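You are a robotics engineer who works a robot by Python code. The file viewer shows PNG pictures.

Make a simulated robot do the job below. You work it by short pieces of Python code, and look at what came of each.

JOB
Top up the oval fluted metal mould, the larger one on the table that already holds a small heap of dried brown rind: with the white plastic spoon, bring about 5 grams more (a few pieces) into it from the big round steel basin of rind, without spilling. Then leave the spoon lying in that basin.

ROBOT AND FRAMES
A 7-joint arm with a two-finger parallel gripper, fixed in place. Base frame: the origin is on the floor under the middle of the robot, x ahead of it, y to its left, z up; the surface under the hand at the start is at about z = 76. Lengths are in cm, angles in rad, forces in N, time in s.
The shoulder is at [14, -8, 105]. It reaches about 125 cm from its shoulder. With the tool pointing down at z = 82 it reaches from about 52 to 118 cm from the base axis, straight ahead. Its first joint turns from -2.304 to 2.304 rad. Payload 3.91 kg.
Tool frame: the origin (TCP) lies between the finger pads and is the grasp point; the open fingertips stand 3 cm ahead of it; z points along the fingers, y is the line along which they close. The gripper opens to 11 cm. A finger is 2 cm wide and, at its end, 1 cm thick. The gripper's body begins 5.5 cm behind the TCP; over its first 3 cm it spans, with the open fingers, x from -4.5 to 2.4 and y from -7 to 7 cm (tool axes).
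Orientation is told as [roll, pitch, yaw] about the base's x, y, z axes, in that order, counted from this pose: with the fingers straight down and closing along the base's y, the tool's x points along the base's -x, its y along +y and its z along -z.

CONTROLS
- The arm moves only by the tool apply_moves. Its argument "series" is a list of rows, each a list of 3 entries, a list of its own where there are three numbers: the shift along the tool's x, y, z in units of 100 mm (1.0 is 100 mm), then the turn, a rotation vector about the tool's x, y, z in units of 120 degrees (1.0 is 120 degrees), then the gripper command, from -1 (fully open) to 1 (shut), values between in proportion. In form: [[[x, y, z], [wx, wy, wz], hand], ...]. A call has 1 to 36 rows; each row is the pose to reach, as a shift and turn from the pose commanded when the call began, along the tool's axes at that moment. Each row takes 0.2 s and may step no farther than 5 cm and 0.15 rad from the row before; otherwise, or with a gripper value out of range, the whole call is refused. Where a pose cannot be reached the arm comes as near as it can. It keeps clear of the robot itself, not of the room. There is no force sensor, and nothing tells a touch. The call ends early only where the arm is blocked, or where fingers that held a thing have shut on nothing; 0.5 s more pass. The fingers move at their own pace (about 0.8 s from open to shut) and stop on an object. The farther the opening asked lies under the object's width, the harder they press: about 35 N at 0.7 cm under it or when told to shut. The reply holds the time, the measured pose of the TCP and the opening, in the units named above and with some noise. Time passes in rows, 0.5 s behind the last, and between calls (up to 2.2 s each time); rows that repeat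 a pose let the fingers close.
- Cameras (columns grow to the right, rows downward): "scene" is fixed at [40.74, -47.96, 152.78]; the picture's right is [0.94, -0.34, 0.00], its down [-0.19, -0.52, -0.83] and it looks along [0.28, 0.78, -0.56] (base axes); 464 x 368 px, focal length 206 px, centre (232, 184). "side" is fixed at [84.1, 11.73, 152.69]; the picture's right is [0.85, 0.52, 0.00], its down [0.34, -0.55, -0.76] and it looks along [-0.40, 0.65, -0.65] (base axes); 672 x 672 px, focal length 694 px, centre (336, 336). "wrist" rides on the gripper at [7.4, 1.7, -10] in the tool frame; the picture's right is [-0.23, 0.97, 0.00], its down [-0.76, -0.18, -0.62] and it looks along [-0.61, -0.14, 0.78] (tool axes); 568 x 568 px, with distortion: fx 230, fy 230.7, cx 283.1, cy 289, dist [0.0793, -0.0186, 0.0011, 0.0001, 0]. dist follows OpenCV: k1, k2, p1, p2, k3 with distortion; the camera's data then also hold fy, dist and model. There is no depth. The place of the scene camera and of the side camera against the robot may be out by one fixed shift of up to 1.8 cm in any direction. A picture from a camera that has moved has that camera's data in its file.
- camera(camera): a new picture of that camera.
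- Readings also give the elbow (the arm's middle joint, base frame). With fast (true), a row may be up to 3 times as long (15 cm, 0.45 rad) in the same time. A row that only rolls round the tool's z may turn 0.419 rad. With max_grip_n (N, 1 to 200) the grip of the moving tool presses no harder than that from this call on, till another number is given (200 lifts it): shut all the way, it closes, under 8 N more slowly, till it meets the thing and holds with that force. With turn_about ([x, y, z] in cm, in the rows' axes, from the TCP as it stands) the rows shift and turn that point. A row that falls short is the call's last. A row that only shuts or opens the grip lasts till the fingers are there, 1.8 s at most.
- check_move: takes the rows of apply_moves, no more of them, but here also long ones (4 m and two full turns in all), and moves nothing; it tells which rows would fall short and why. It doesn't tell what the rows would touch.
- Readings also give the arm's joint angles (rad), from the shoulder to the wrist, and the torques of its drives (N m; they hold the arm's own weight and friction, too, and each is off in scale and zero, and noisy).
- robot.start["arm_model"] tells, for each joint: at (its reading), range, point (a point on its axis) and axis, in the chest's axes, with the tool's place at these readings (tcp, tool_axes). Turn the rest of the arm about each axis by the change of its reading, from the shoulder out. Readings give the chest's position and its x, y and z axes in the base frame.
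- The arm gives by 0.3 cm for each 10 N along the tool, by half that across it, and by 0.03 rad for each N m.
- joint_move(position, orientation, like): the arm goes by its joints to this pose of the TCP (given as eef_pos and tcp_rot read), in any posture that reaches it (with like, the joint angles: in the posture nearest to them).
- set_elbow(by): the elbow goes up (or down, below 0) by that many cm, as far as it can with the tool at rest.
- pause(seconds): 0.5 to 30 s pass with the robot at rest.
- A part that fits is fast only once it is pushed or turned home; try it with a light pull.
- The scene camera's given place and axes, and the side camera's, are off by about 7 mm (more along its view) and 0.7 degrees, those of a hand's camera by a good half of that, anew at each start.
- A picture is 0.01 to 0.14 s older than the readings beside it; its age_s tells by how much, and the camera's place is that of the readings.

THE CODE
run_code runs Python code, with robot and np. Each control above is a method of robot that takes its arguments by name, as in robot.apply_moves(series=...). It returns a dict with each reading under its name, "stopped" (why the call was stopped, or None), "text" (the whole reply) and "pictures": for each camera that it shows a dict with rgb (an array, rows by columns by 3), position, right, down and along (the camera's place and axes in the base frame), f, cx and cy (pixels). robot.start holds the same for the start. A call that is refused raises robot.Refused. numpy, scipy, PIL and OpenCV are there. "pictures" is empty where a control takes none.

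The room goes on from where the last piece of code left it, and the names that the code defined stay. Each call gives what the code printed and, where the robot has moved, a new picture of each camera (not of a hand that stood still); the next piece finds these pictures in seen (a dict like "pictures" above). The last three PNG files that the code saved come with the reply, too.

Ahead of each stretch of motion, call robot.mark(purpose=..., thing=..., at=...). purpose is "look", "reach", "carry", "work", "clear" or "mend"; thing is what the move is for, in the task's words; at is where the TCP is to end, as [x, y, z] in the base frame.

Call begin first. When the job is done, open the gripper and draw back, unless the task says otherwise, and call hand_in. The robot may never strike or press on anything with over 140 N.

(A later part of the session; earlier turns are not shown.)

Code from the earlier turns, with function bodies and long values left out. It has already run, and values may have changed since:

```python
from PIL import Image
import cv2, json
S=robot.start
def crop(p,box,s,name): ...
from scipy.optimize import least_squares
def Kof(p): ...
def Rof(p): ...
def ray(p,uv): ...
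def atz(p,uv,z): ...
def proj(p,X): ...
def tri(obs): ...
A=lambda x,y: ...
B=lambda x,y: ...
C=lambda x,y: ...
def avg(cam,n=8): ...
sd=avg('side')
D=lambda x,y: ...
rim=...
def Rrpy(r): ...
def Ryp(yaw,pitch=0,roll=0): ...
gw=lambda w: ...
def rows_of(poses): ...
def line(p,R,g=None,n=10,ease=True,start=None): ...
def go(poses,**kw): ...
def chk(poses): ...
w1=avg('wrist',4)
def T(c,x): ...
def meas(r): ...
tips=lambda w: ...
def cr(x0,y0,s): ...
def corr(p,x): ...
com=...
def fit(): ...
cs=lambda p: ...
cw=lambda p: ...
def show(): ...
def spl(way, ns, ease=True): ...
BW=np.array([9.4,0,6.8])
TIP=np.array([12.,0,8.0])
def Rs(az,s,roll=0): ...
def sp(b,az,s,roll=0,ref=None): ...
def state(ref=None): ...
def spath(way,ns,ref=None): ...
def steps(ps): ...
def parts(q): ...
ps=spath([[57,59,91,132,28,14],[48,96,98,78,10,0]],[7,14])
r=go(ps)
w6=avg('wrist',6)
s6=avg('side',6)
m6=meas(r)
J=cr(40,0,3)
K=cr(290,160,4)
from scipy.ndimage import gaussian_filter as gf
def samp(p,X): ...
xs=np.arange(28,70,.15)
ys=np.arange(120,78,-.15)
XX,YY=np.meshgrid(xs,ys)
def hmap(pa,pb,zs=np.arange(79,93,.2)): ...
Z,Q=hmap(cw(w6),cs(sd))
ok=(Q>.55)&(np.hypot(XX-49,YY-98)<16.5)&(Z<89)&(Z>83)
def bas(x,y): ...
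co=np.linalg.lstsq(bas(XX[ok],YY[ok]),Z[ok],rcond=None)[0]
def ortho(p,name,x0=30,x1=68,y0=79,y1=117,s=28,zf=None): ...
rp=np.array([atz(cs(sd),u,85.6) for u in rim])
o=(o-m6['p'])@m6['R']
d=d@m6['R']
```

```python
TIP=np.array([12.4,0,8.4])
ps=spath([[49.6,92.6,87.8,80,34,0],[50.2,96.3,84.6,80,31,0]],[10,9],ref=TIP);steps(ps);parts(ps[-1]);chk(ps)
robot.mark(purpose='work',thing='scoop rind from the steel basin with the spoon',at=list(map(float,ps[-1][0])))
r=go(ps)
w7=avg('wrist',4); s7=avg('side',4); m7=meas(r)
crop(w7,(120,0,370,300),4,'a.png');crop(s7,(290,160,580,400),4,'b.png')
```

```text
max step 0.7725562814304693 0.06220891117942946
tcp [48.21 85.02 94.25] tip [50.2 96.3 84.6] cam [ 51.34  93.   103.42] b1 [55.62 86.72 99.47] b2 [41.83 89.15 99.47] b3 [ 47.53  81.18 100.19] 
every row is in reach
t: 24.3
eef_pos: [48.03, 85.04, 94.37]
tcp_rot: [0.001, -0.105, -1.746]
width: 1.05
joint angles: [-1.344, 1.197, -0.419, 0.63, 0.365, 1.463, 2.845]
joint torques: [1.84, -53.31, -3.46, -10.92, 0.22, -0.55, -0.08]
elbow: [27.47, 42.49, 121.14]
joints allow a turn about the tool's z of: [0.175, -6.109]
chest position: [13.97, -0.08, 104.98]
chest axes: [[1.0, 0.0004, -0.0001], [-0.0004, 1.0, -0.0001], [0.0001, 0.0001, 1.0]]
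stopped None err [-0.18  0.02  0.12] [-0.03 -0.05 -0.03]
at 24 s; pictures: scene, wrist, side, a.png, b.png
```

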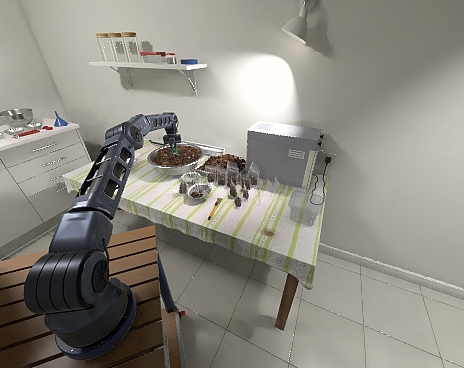

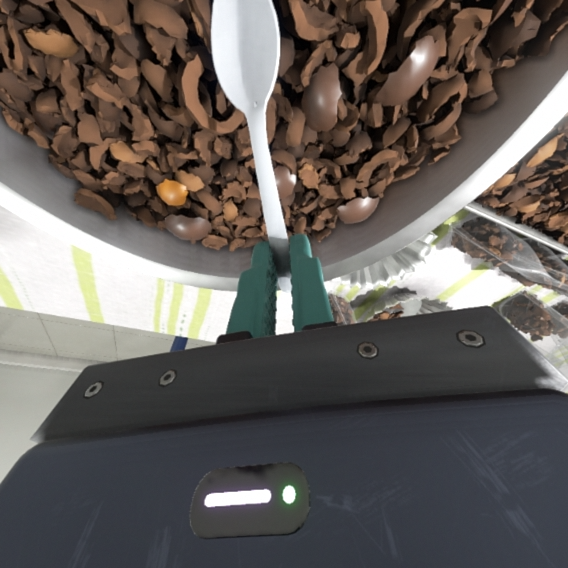

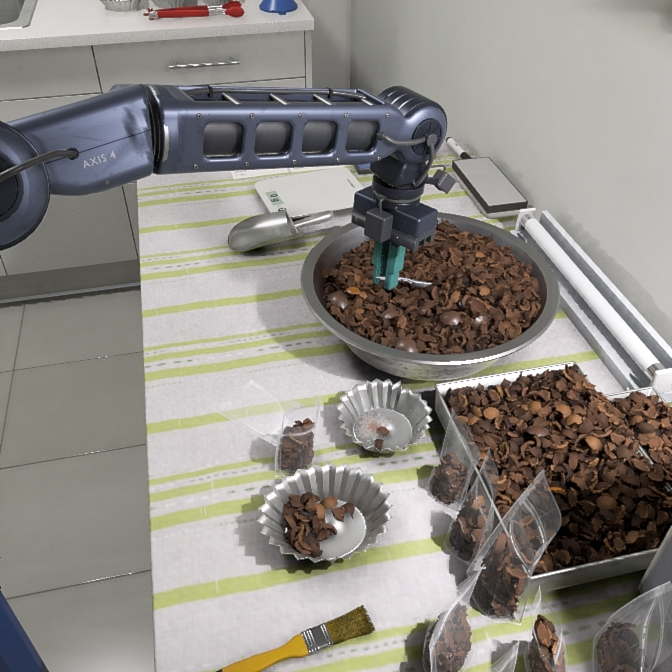

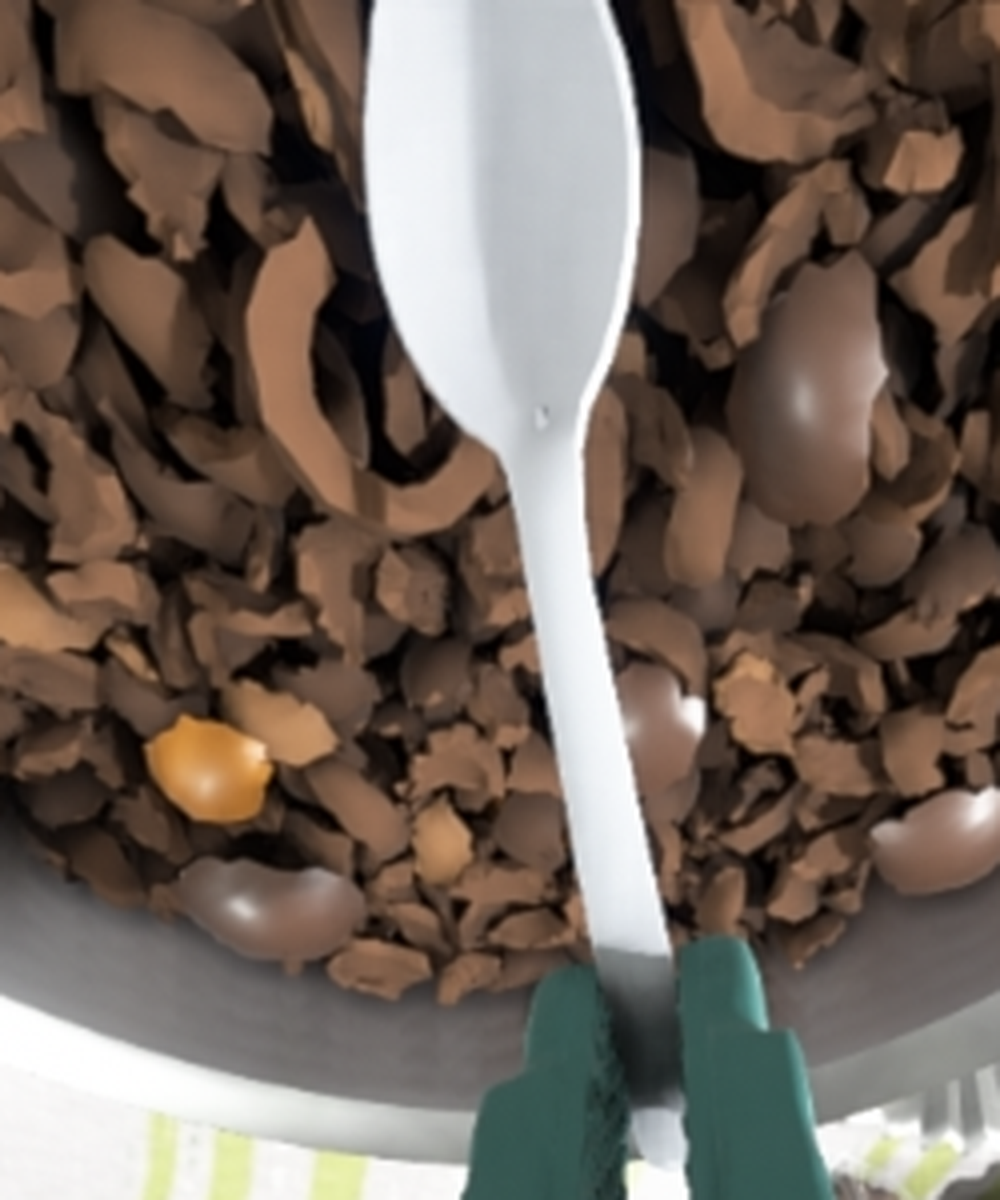

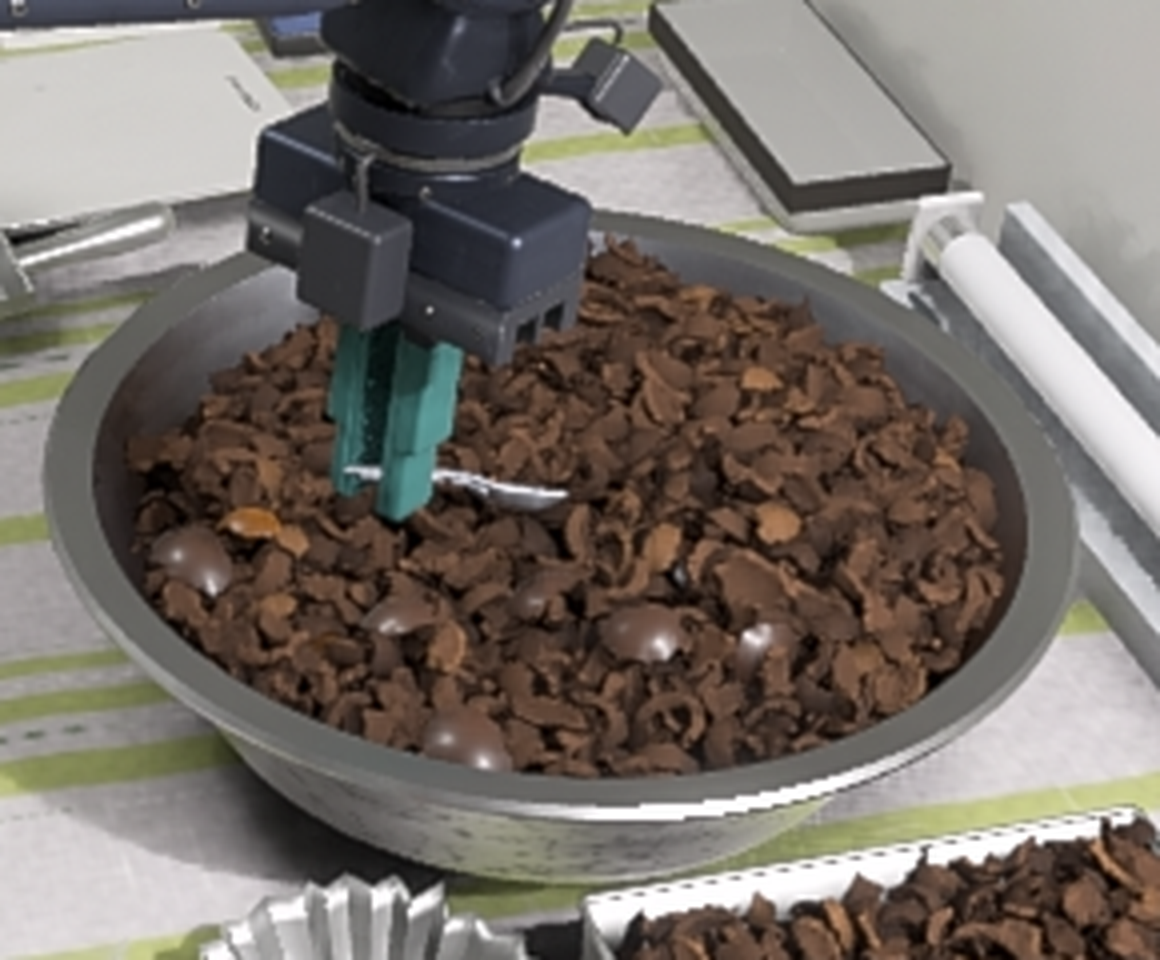

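```python
ps=spath([[50.8,99.6,83.8,80,24,0],[51.3,102.8,84.2,81,14,0],[51.5,103.9,87.3,82,3,0],[51.4,102.5,92.5,85,-4,0]],[7,7,7,7],ref=TIP);steps(ps);parts(ps[-1]);chk(ps)
print([round(T({'p':q[0],'R':q[1]},[[-1,0,3],[1,0,3]])[:,2].min(),1) for q in ps])
robot.mark(purpose='work',thing='scoop rind from the steel basin with the spoon',at=list(map(float,ps[-1][0])))
r=go(ps)
w8=avg('wrist',4); s8=avg('side',6); m8=meas(r)
crop(w8,(160,0,340,150),6,'a.png');crop(s8,(380,195,500,295),9,'b.png')
```

```text
max step 0.7620001186921779 0.0295437965487778
tcp [50.1  87.64 93.84] tip [ 51.4 102.5  92.5] cam [ 51.93  89.11 106.17] b1 [57.02 86.46 99.81] b2 [43.08 87.68 99.81] b3 [49.52 81.06 96.46] 
every row is in reach
[np.float64(91.1), np.float64(90.8), np.float64(90.5), np.float64(90.1), np.float64(89.7), np.float64(89.3), np.float64(89.0), np.float64(88.7), np.float64(88.4), np.float64(88.1), np.float64(87.8), np.float64(87.5), np.float64(87.2), np.float64(86.9), np.float64(86.7), np.float64(86.6), np.float64(86.6), np.float64(86.7), np.float64(86.9), np.float64(87.1), np.float64(87.3), np.float64(87.7), np.float64(88.2), np.float64(88.9), np.float64(89.6), np.float64(90.1), np.float64(90.6), np.float64(90.7)]
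t: 32.8
eef_pos: [50.18, 87.75, 93.86]
tcp_rot: [0.0, 0.507, -1.651]
width: 1.05
joint angles: [-1.304, 0.977, -0.244, 1.115, 0.579, 0.639, 2.473]
joint torques: [-0.19, -48.73, -1.11, -12.09, 0.88, -1.15, 0.03]
elbow: [27.38, 37.51, 131.51]
joints allow a turn about the tool's z of: [0.698, -6.283]
chest position: [13.98, -0.08, 104.98]
chest axes: [[1.0, 0.0004, -0.0001], [-0.0004, 1.0, -0.0001], [0.0001, 0.0001, 1.0]]
stopped None err [0.08 0.11 0.02] [ 0.05 -0.    0.4 ]
at 33 s; pictures: scene, wrist, side, a.png, b.png
```

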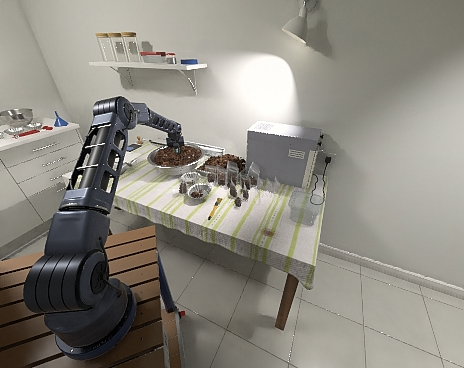

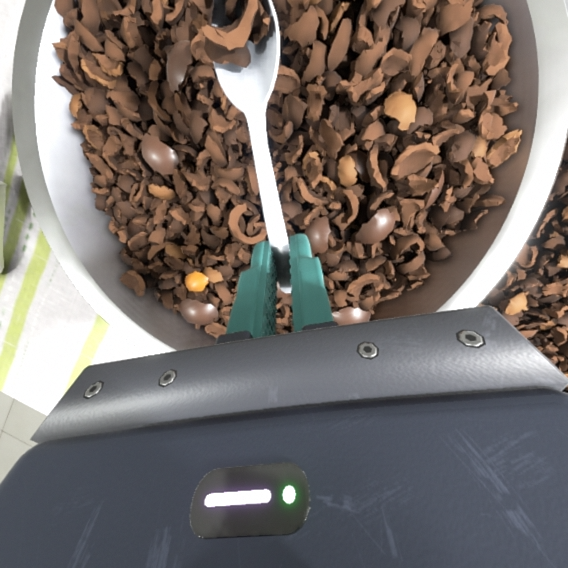

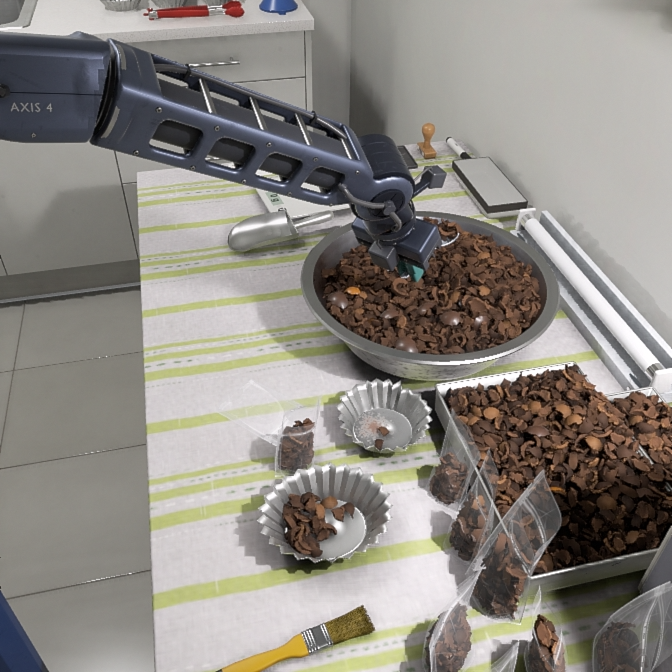

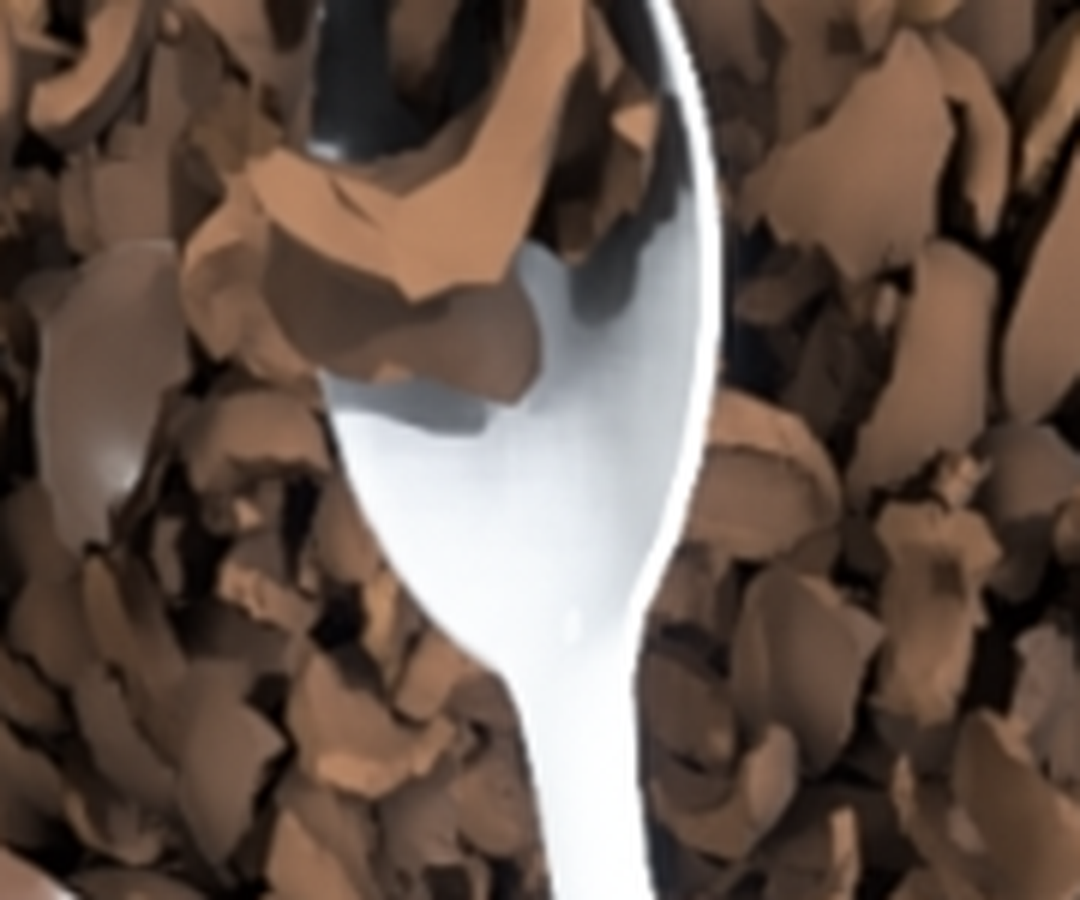

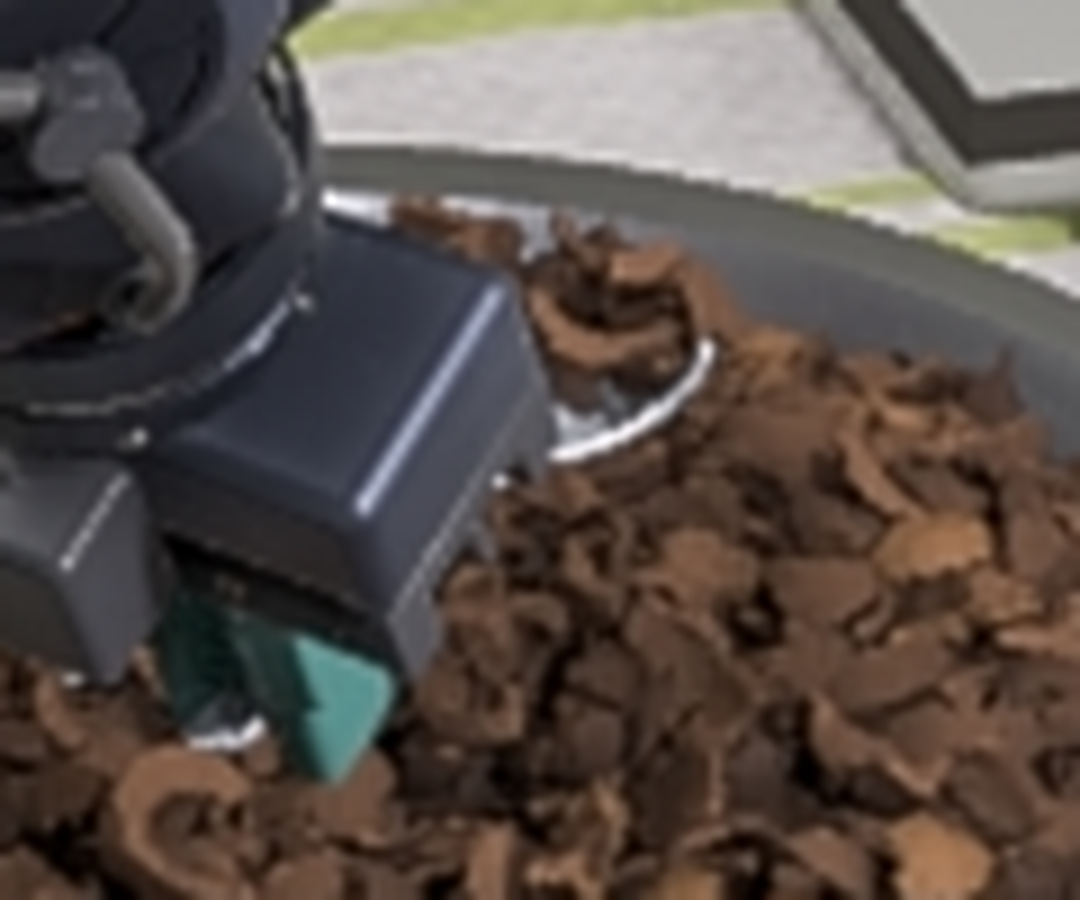

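```python
ps=spath([[52,89,93.5,70,-6,0]],[14],ref=TIP);steps(ps);parts(ps[-1]);chk(ps)
robot.mark(purpose='carry',thing='spoonful of rind to the oval fluted mould',at=list(map(float,ps[-1][0])))
r=go(ps)
w9=avg('wrist',4); s9=avg('side',8); m9=meas(r); c9=avg('scene',8)
def around(p,X,h,s,name,gam=1):
    u,v=np.round(proj(p,X)).astype(int); crop((255*(p['rgb']/255.)**gam).astype(np.uint8),(u-h,v-h,u+h,v+h),s,name); return cr(u-h,v-h,s)
crop(w9,(160,0,340,150),6,'a.png');around(cs(s9),T(m9,BW),40,13,'b.png',.8)
```

```text
max step 1.40018624155278 0.028105648328272448
tcp [46.89 74.95 94.31] tip [52.  89.  93.5] cam [ 48.89  75.49 106.7 ] b1 [ 53.2   71.82 100.26] b2 [ 40.04  76.61 100.26] b3 [44.6  68.66 96.71] 
every row is in reach
t: 36.3
eef_pos: [47.01, 74.97, 94.36]
tcp_rot: [-0.001, 0.538, -1.919]
width: 1.05
joint angles: [-1.4, 0.744, -0.309, 1.597, 0.654, 0.342, 2.58]
joint torques: [0.22, -40.39, -2.47, -9.57, 0.57, -1.16, 0.03]
elbow: [21.93, 30.71, 141.55]
joints allow a turn about the tool's z of: [0.698, -6.283]
chest position: [13.97, -0.08, 104.98]
chest axes: [[1.0, 0.0004, 0.0], [-0.0004, 1.0, -0.0001], [0.0, 0.0001, 1.0]]
stopped None err [0.12 0.02 0.05] [-0.15  0.11  0.08]
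at 36 s; pictures: scene, wrist, side, a.png, b.png
```

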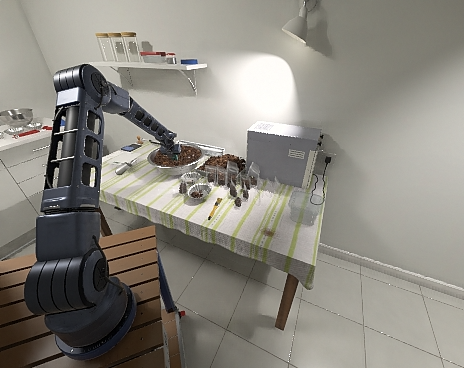

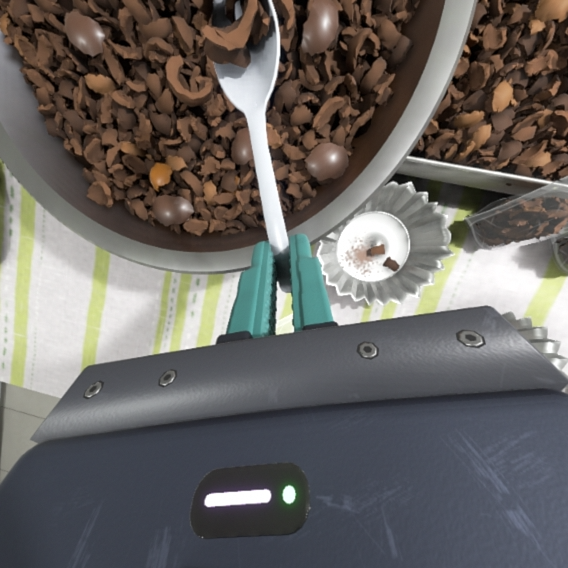

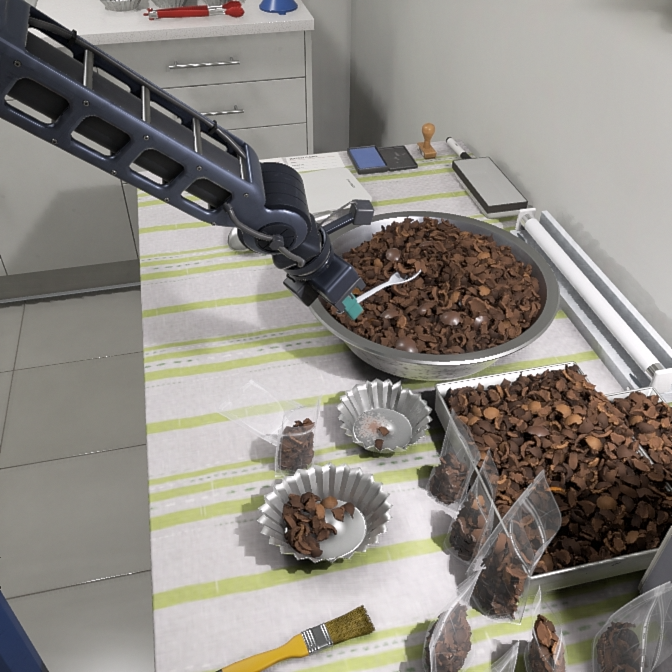

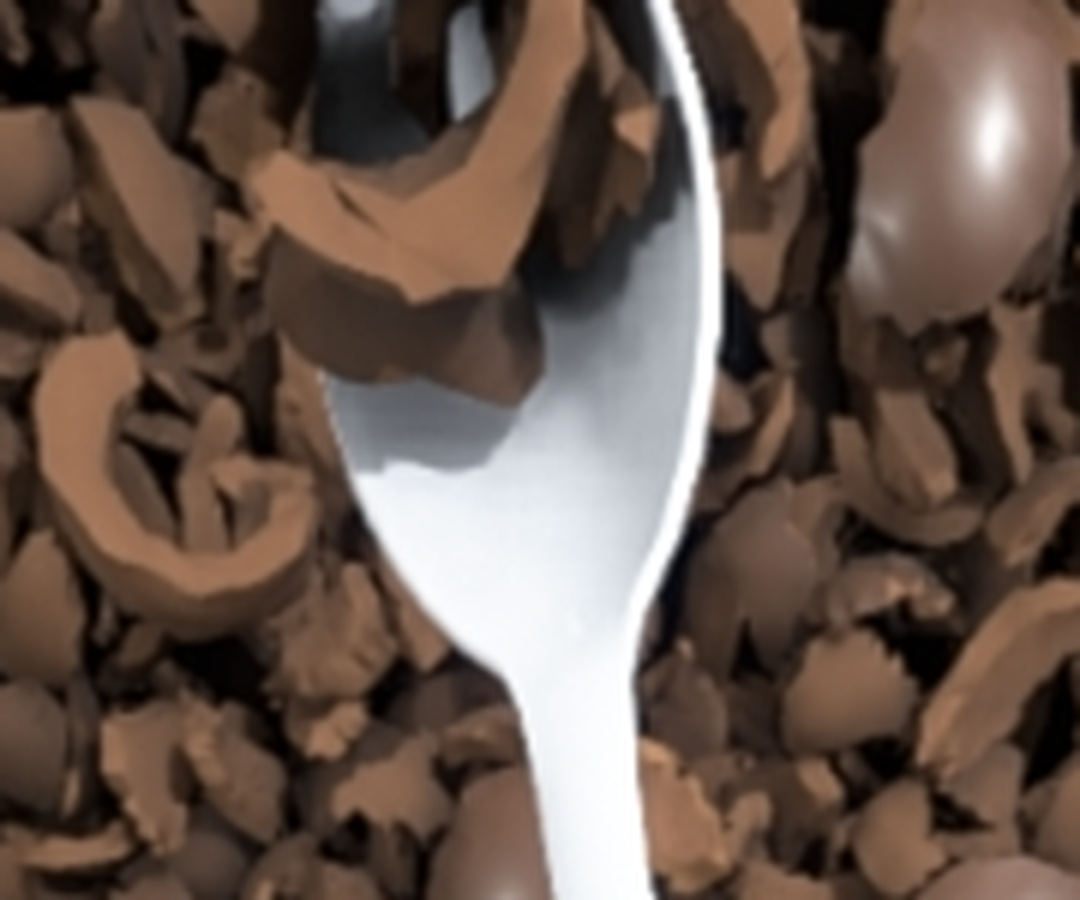

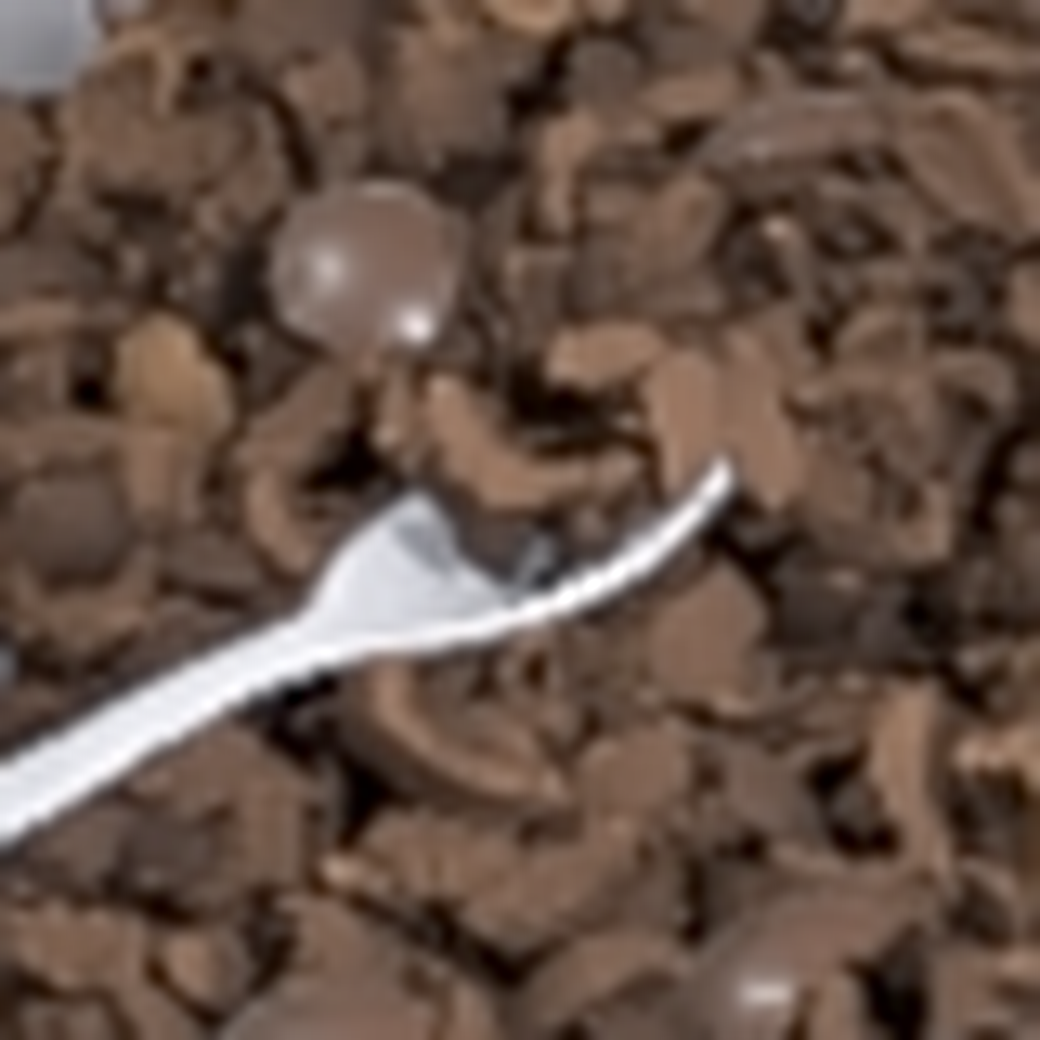

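```python
u,v=np.round(proj(cs(s9),T(m9,BW))).astype(int)
def tile(ims,box,s,name,gam=.7):
    o=[np.array(Image.fromarray((255*(i['rgb']/255.)**gam).astype(np.uint8)).crop(box).resize(((box[2]-box[0])*s,(box[3]-box[1])*s),Image.BICUBIC)) for i in ims]
    Image.fromarray(np.hstack(o)).save(name)
tile([s9,s6],(u-22,v-28,u+32,v+20),13,'a.png')
u,v=np.round(proj(cs(s8),T(m8,BW))).astype(int)
tile([s8,s9],(u-22,v-28,u+32,v+20),13,'b.png')
```

```text
at 36 s; pictures: a.png, b.png
```

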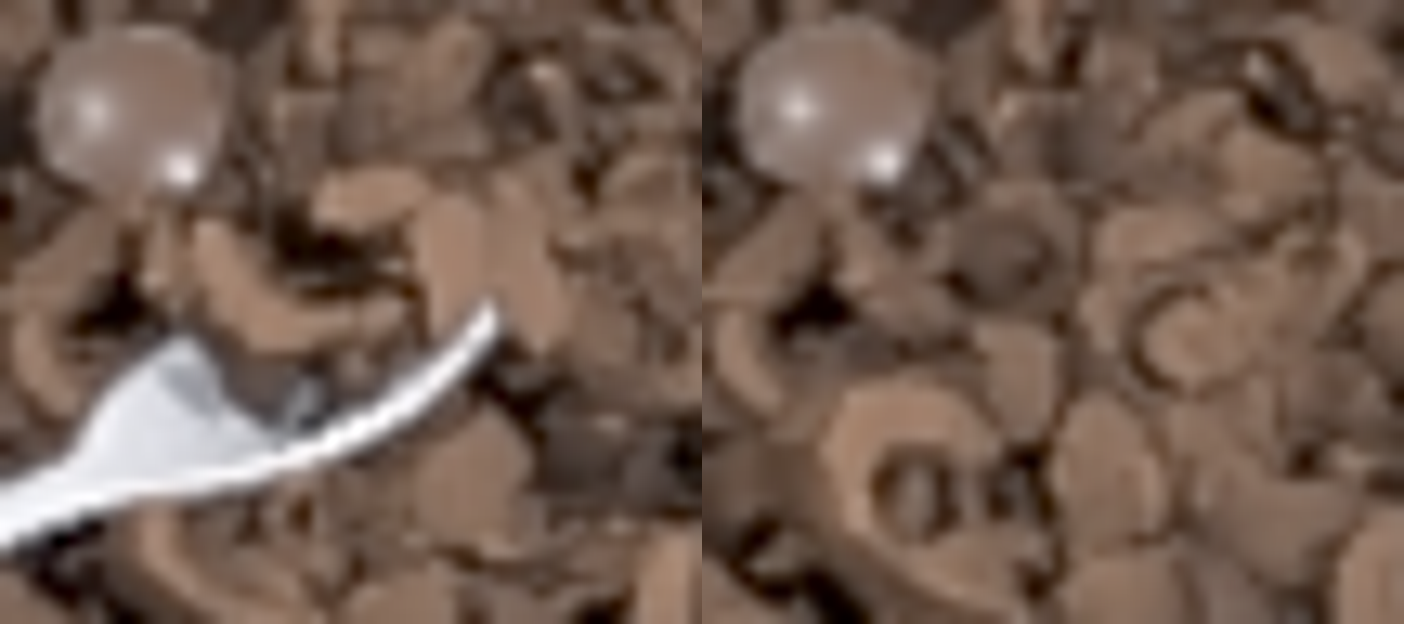

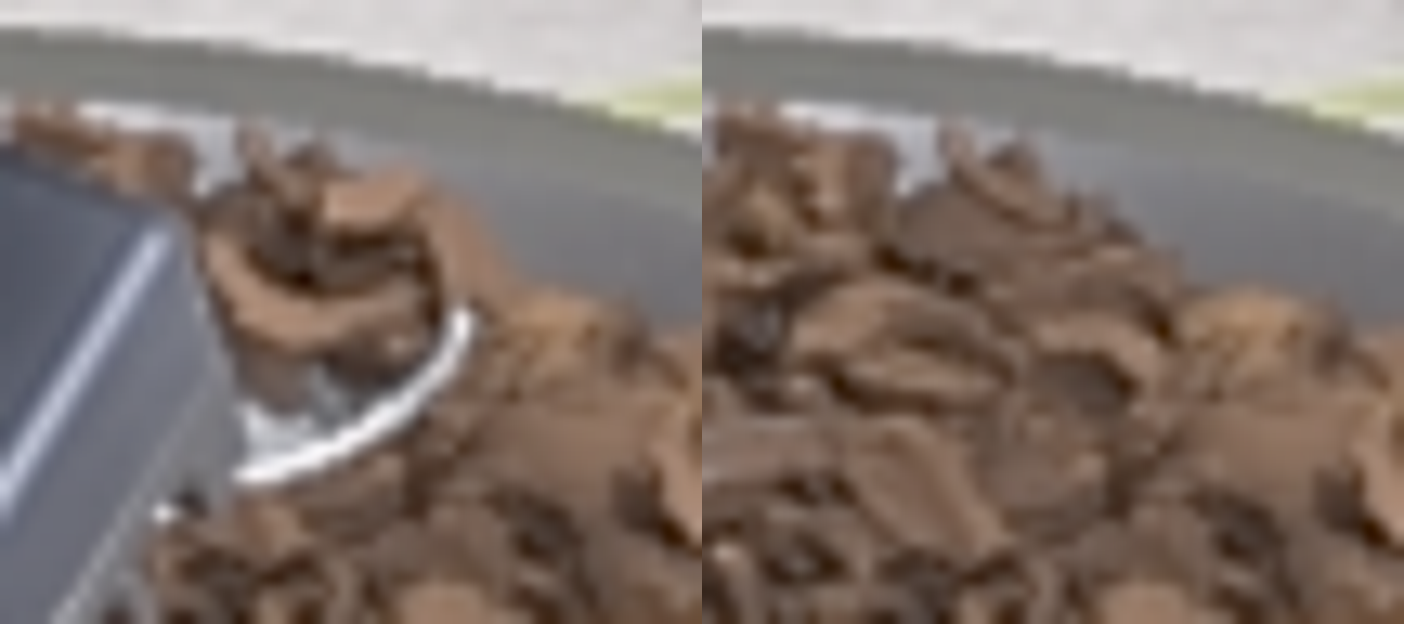

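```python
print('left bag top',tri([(cs(sd),D(360,110)),(cw(w1),(333,45))]))
ps=spath([[56.6,64,91.5,70,-6,0],[58.5,55.8,85.5,70,-2,0]],[18,12],ref=TIP);steps(ps);parts(ps[-1]);chk(ps)
print(np.array([T({'p':q[0],'R':q[1]},[-1,0,3])[0] for q in ps[::3]]))
robot.mark(purpose='carry',thing='spoonful of rind to the oval fluted mould',at=list(map(float,ps[-1][0])))
r=go(ps)
w10=avg('wrist',4); s10=avg('side',8); m10=meas(r)
crop(w10,(100,0,400,200),4,'a.png');around(cs(s10),T(m10,BW),50,10,'b.png',.8)
```

```text
left bag top (array([49.85, 64.35, 86.33]), array([0.1, 0.1]))
max step 1.9291360260822283 0.00864584397978676
tcp [53.42 41.83 87.35] tip [58.5 55.8 85.5] cam [55.72 43.18 99.62] b1 [59.87 39.1  93.35] b2 [46.72 43.89 93.35] b3 [51.19 35.72 90.21] 
every row is in reach
[[47.15 75.42 91.22]
 [47.57 73.06 91.11]
 [48.35 68.68 90.87]
 [49.33 63.23 90.53]
 [50.35 57.64 90.1 ]
 [51.26 52.87 89.6 ]
 [51.92 49.68 88.97]
 [52.54 46.84 87.59]
 [53.11 44.31 85.88]
 [53.49 42.64 84.55]]
t: 42.7
eef_pos: [53.32, 41.98, 87.44]
tcp_rot: [0.0, 0.475, -1.92]
width: 1.05
joint angles: [-0.499, 0.56, 0.41, 2.211, 0.71, -0.04, 2.009]
joint torques: [1.58, -29.65, 9.48, -4.14, 0.3, -0.9, -0.14]
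elbow: [41.39, 9.03, 148.76]
joints allow a turn about the tool's z of: [1.745, -6.283]
chest position: [13.98, -0.08, 104.98]
chest axes: [[1.0, 0.0004, -0.0001], [-0.0004, 1.0, 0.0], [0.0001, 0.0, 1.0]]
stopped None err [-0.1   0.15  0.09] [ 0.2  -0.07 -0.01]
at 43 s; pictures: scene, wrist, side, a.png, b.png
```

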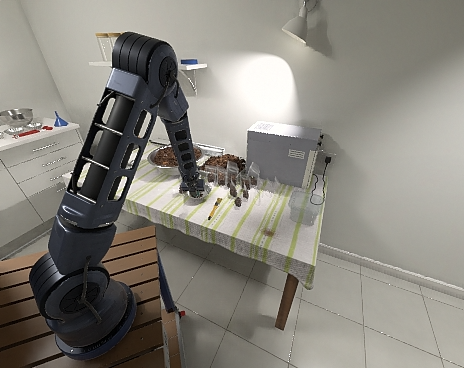

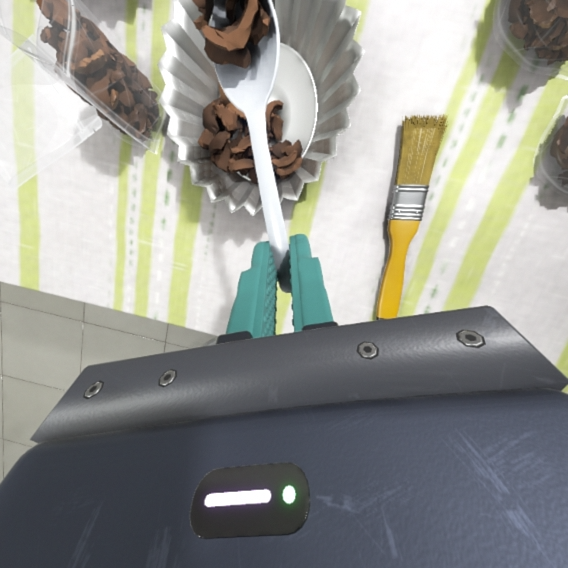

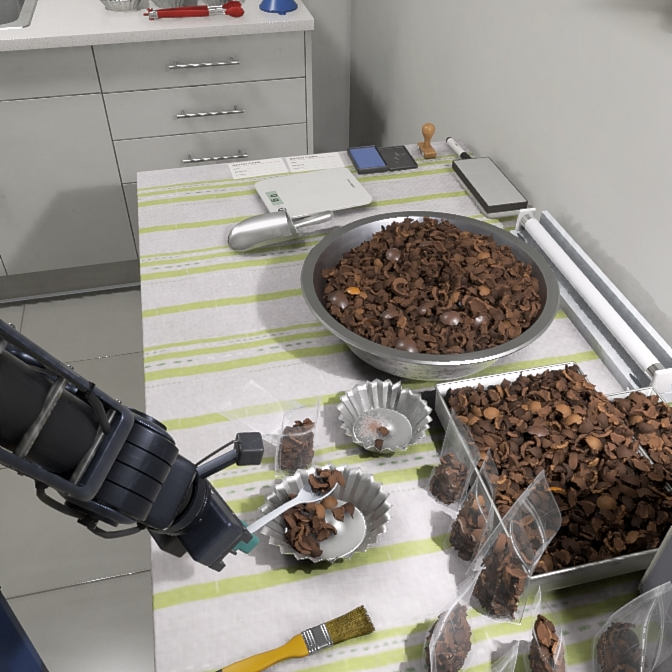

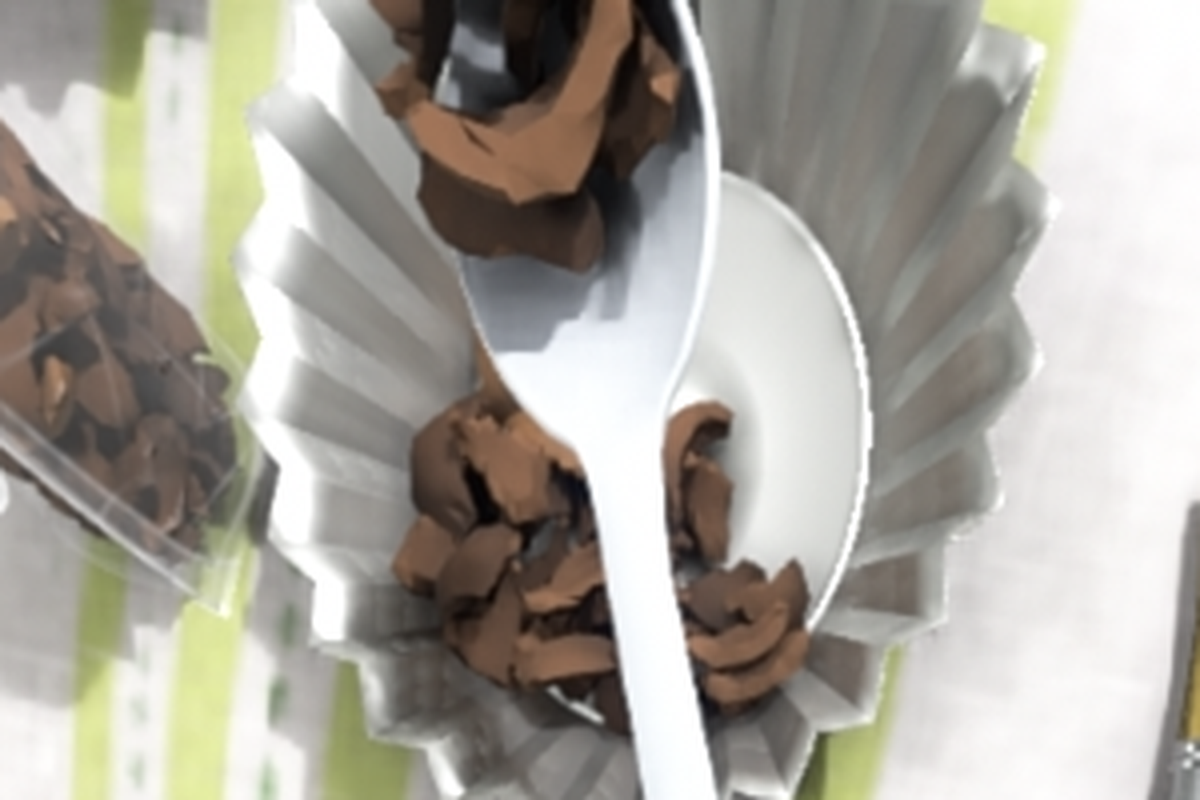

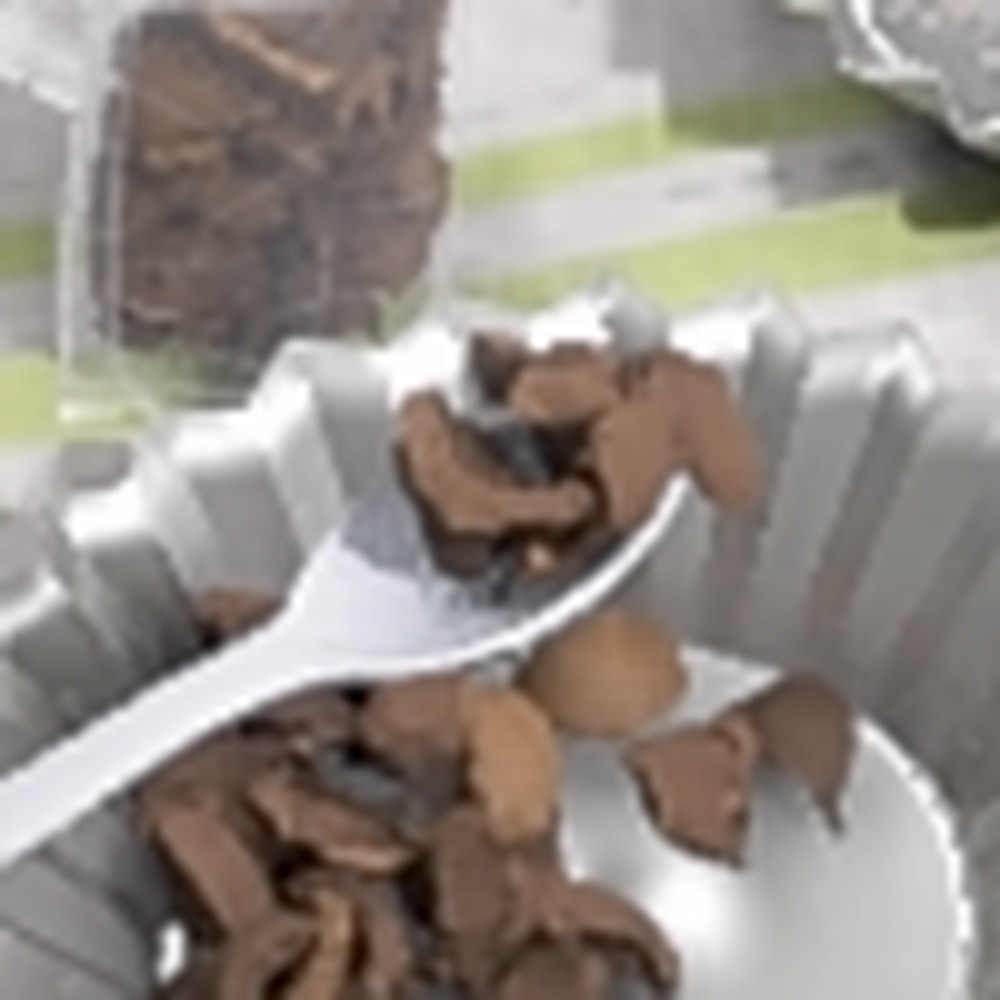

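```python
ps=spath([[59.2,54.4,80.4,70,20,0],[59.3,54.2,79.4,70,42,0],[59.1,53.6,80.4,70,64,0]],[9,7,7],ref=TIP);steps(ps);parts(ps[-1]);chk(ps)
robot.mark(purpose='work',thing='tip the rind into the oval fluted mould',at=list(map(float,ps[-1][0])))
r=go(ps)
w11=avg('wrist',4); s11=avg('side',8); m11=meas(r)
crop(w11,(60,0,420,220),4,'a.png');tile([s11,s6],(270,475,380,570),7,'b.png',.8)
```

```text
max step 1.102881227975655 0.07276445569539064
tcp [57.61 49.51 94.73] tip [59.1 53.6 80.4] cam [63.33 60.25 97.85] b1 [66.01 52.12 97.5 ] b2 [52.86 56.91 97.5 ] b3 [ 57.6   49.48 101.84] 
every row is in reach
t: 47.6
eef_pos: [57.55, 49.67, 94.73]
tcp_rot: [0.003, -0.682, -1.919]
width: 1.05
joint angles: [-1.272, 0.885, -0.496, 1.417, 0.12, 1.555, 2.691]
joint torques: [1.9, -43.62, -7.37, -6.52, -0.19, -0.04, 0.11]
elbow: [29.09, 33.76, 136.07]
joints allow a turn about the tool's z of: [1.047, -6.283]
chest position: [13.98, -0.08, 104.98]
chest axes: [[1.0, 0.0004, -0.0001], [-0.0004, 1.0, -0.0001], [0.0001, 0.0001, 1.0]]
stopped None err [-0.06  0.16 -0.  ] [-0.12 -0.1   0.16]
at 48 s; pictures: scene, wrist, side, a.png, b.png
```

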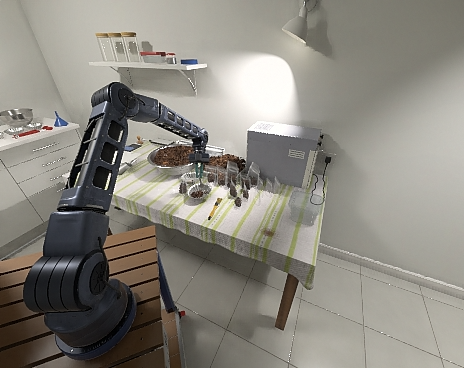

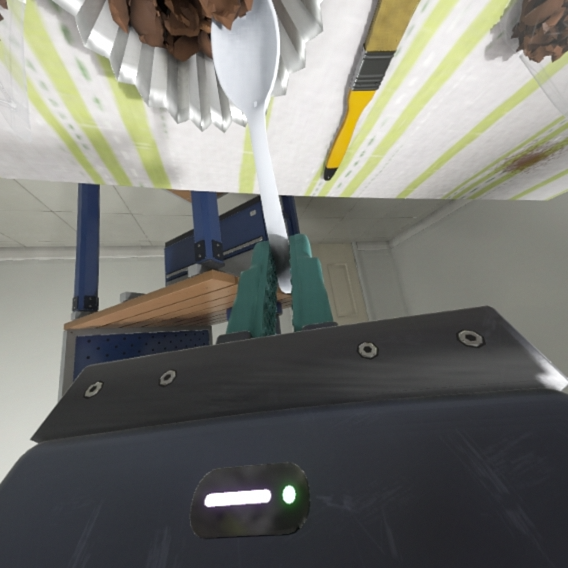

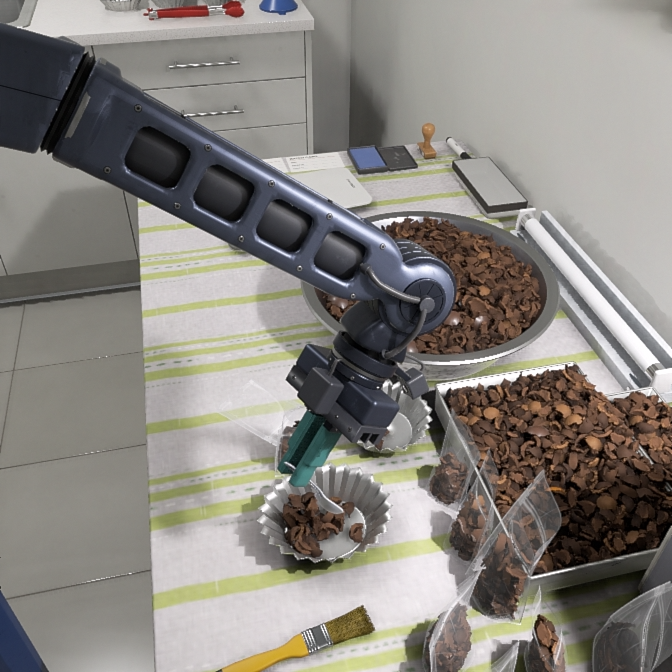

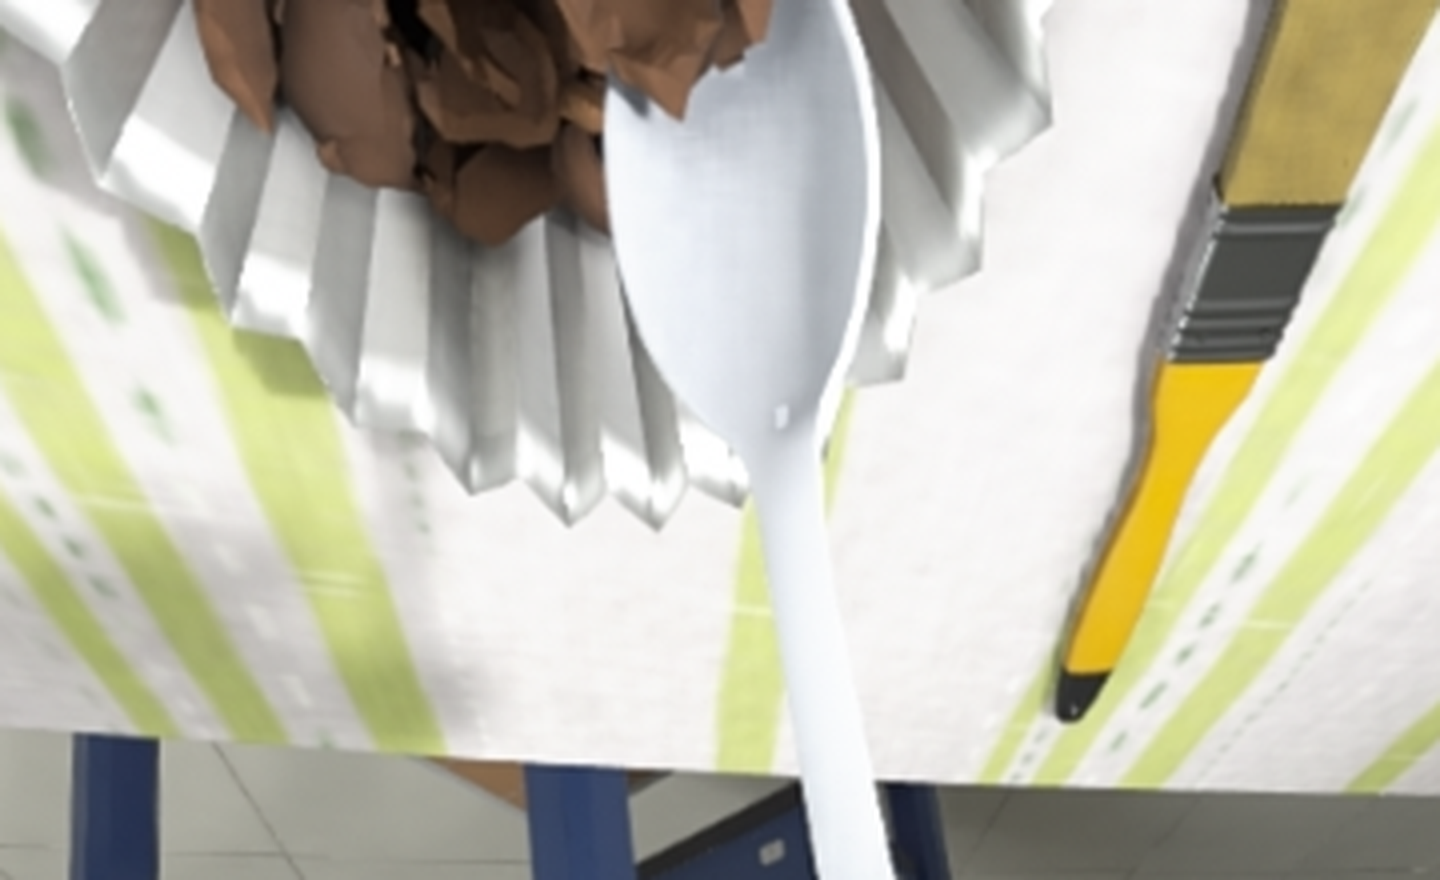

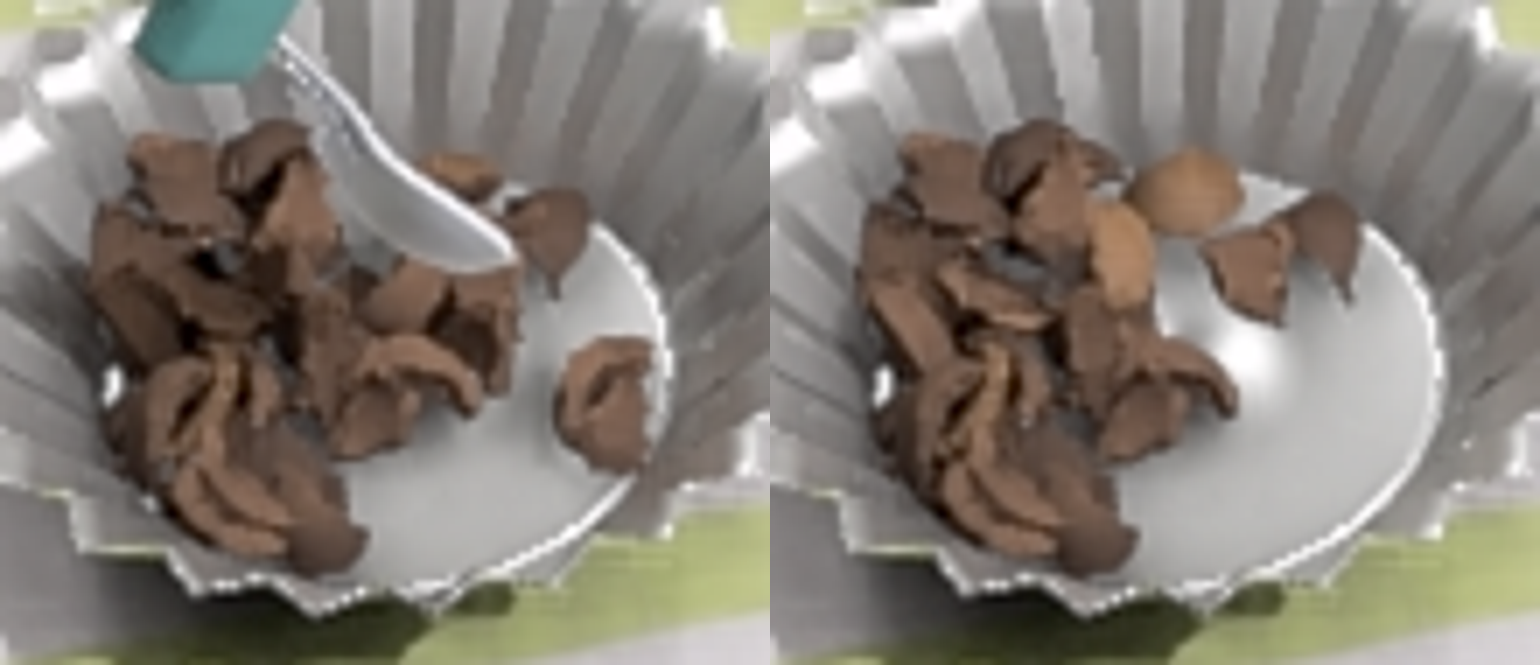

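```python
ps=spath([[59.4,53.6,81.0,76,82,20]],[7],ref=TIP);steps(ps);parts(ps[-1]);chk(ps)
robot.mark(purpose='work',thing='tip the rind into the oval fluted mould',at=list(map(float,ps[-1][0])))
r=go(ps)
w12=avg('wrist',4); s12=avg('side',8); m12=meas(r)
crop(w12,(60,0,420,220),4,'a.png');tile([s12,s6],(270,475,380,570),7,'b.png',.8)
```

```text
max step 1.0071850481881783 0.11683966677185675
tcp [58.65 53.94 95.95] tip [59.4 53.6 81. ] cam [59.12 66.46 95.17] b1 [64.96 60.54 97.22] b2 [51.05 59.13 96.55] b3 [ 58.1   56.12 102.7 ] 
every row is in reach
t: 49.5
eef_pos: [58.66, 53.98, 95.96]
tcp_rot: [0.092, -1.002, -1.545]
width: 1.05
joint angles: [-1.356, 1.014, -0.51, 1.244, -0.239, 1.716, 2.447]
joint torques: [-0.29, -46.51, -7.14, -6.91, -0.3, -0.1, -0.01]
elbow: [26.63, 38.48, 130.22]
joints allow a turn about the tool's z of: [1.396, -5.934]
chest position: [13.97, -0.08, 104.98]
chest axes: [[1.0, 0.0004, 0.0], [-0.0004, 1.0, -0.0001], [0.0, 0.0001, 1.0]]
stopped None err [0.01 0.04 0.01] [-0.03 -0.11  0.1 ]
at 50 s; pictures: scene, wrist, side, a.png, b.png
```

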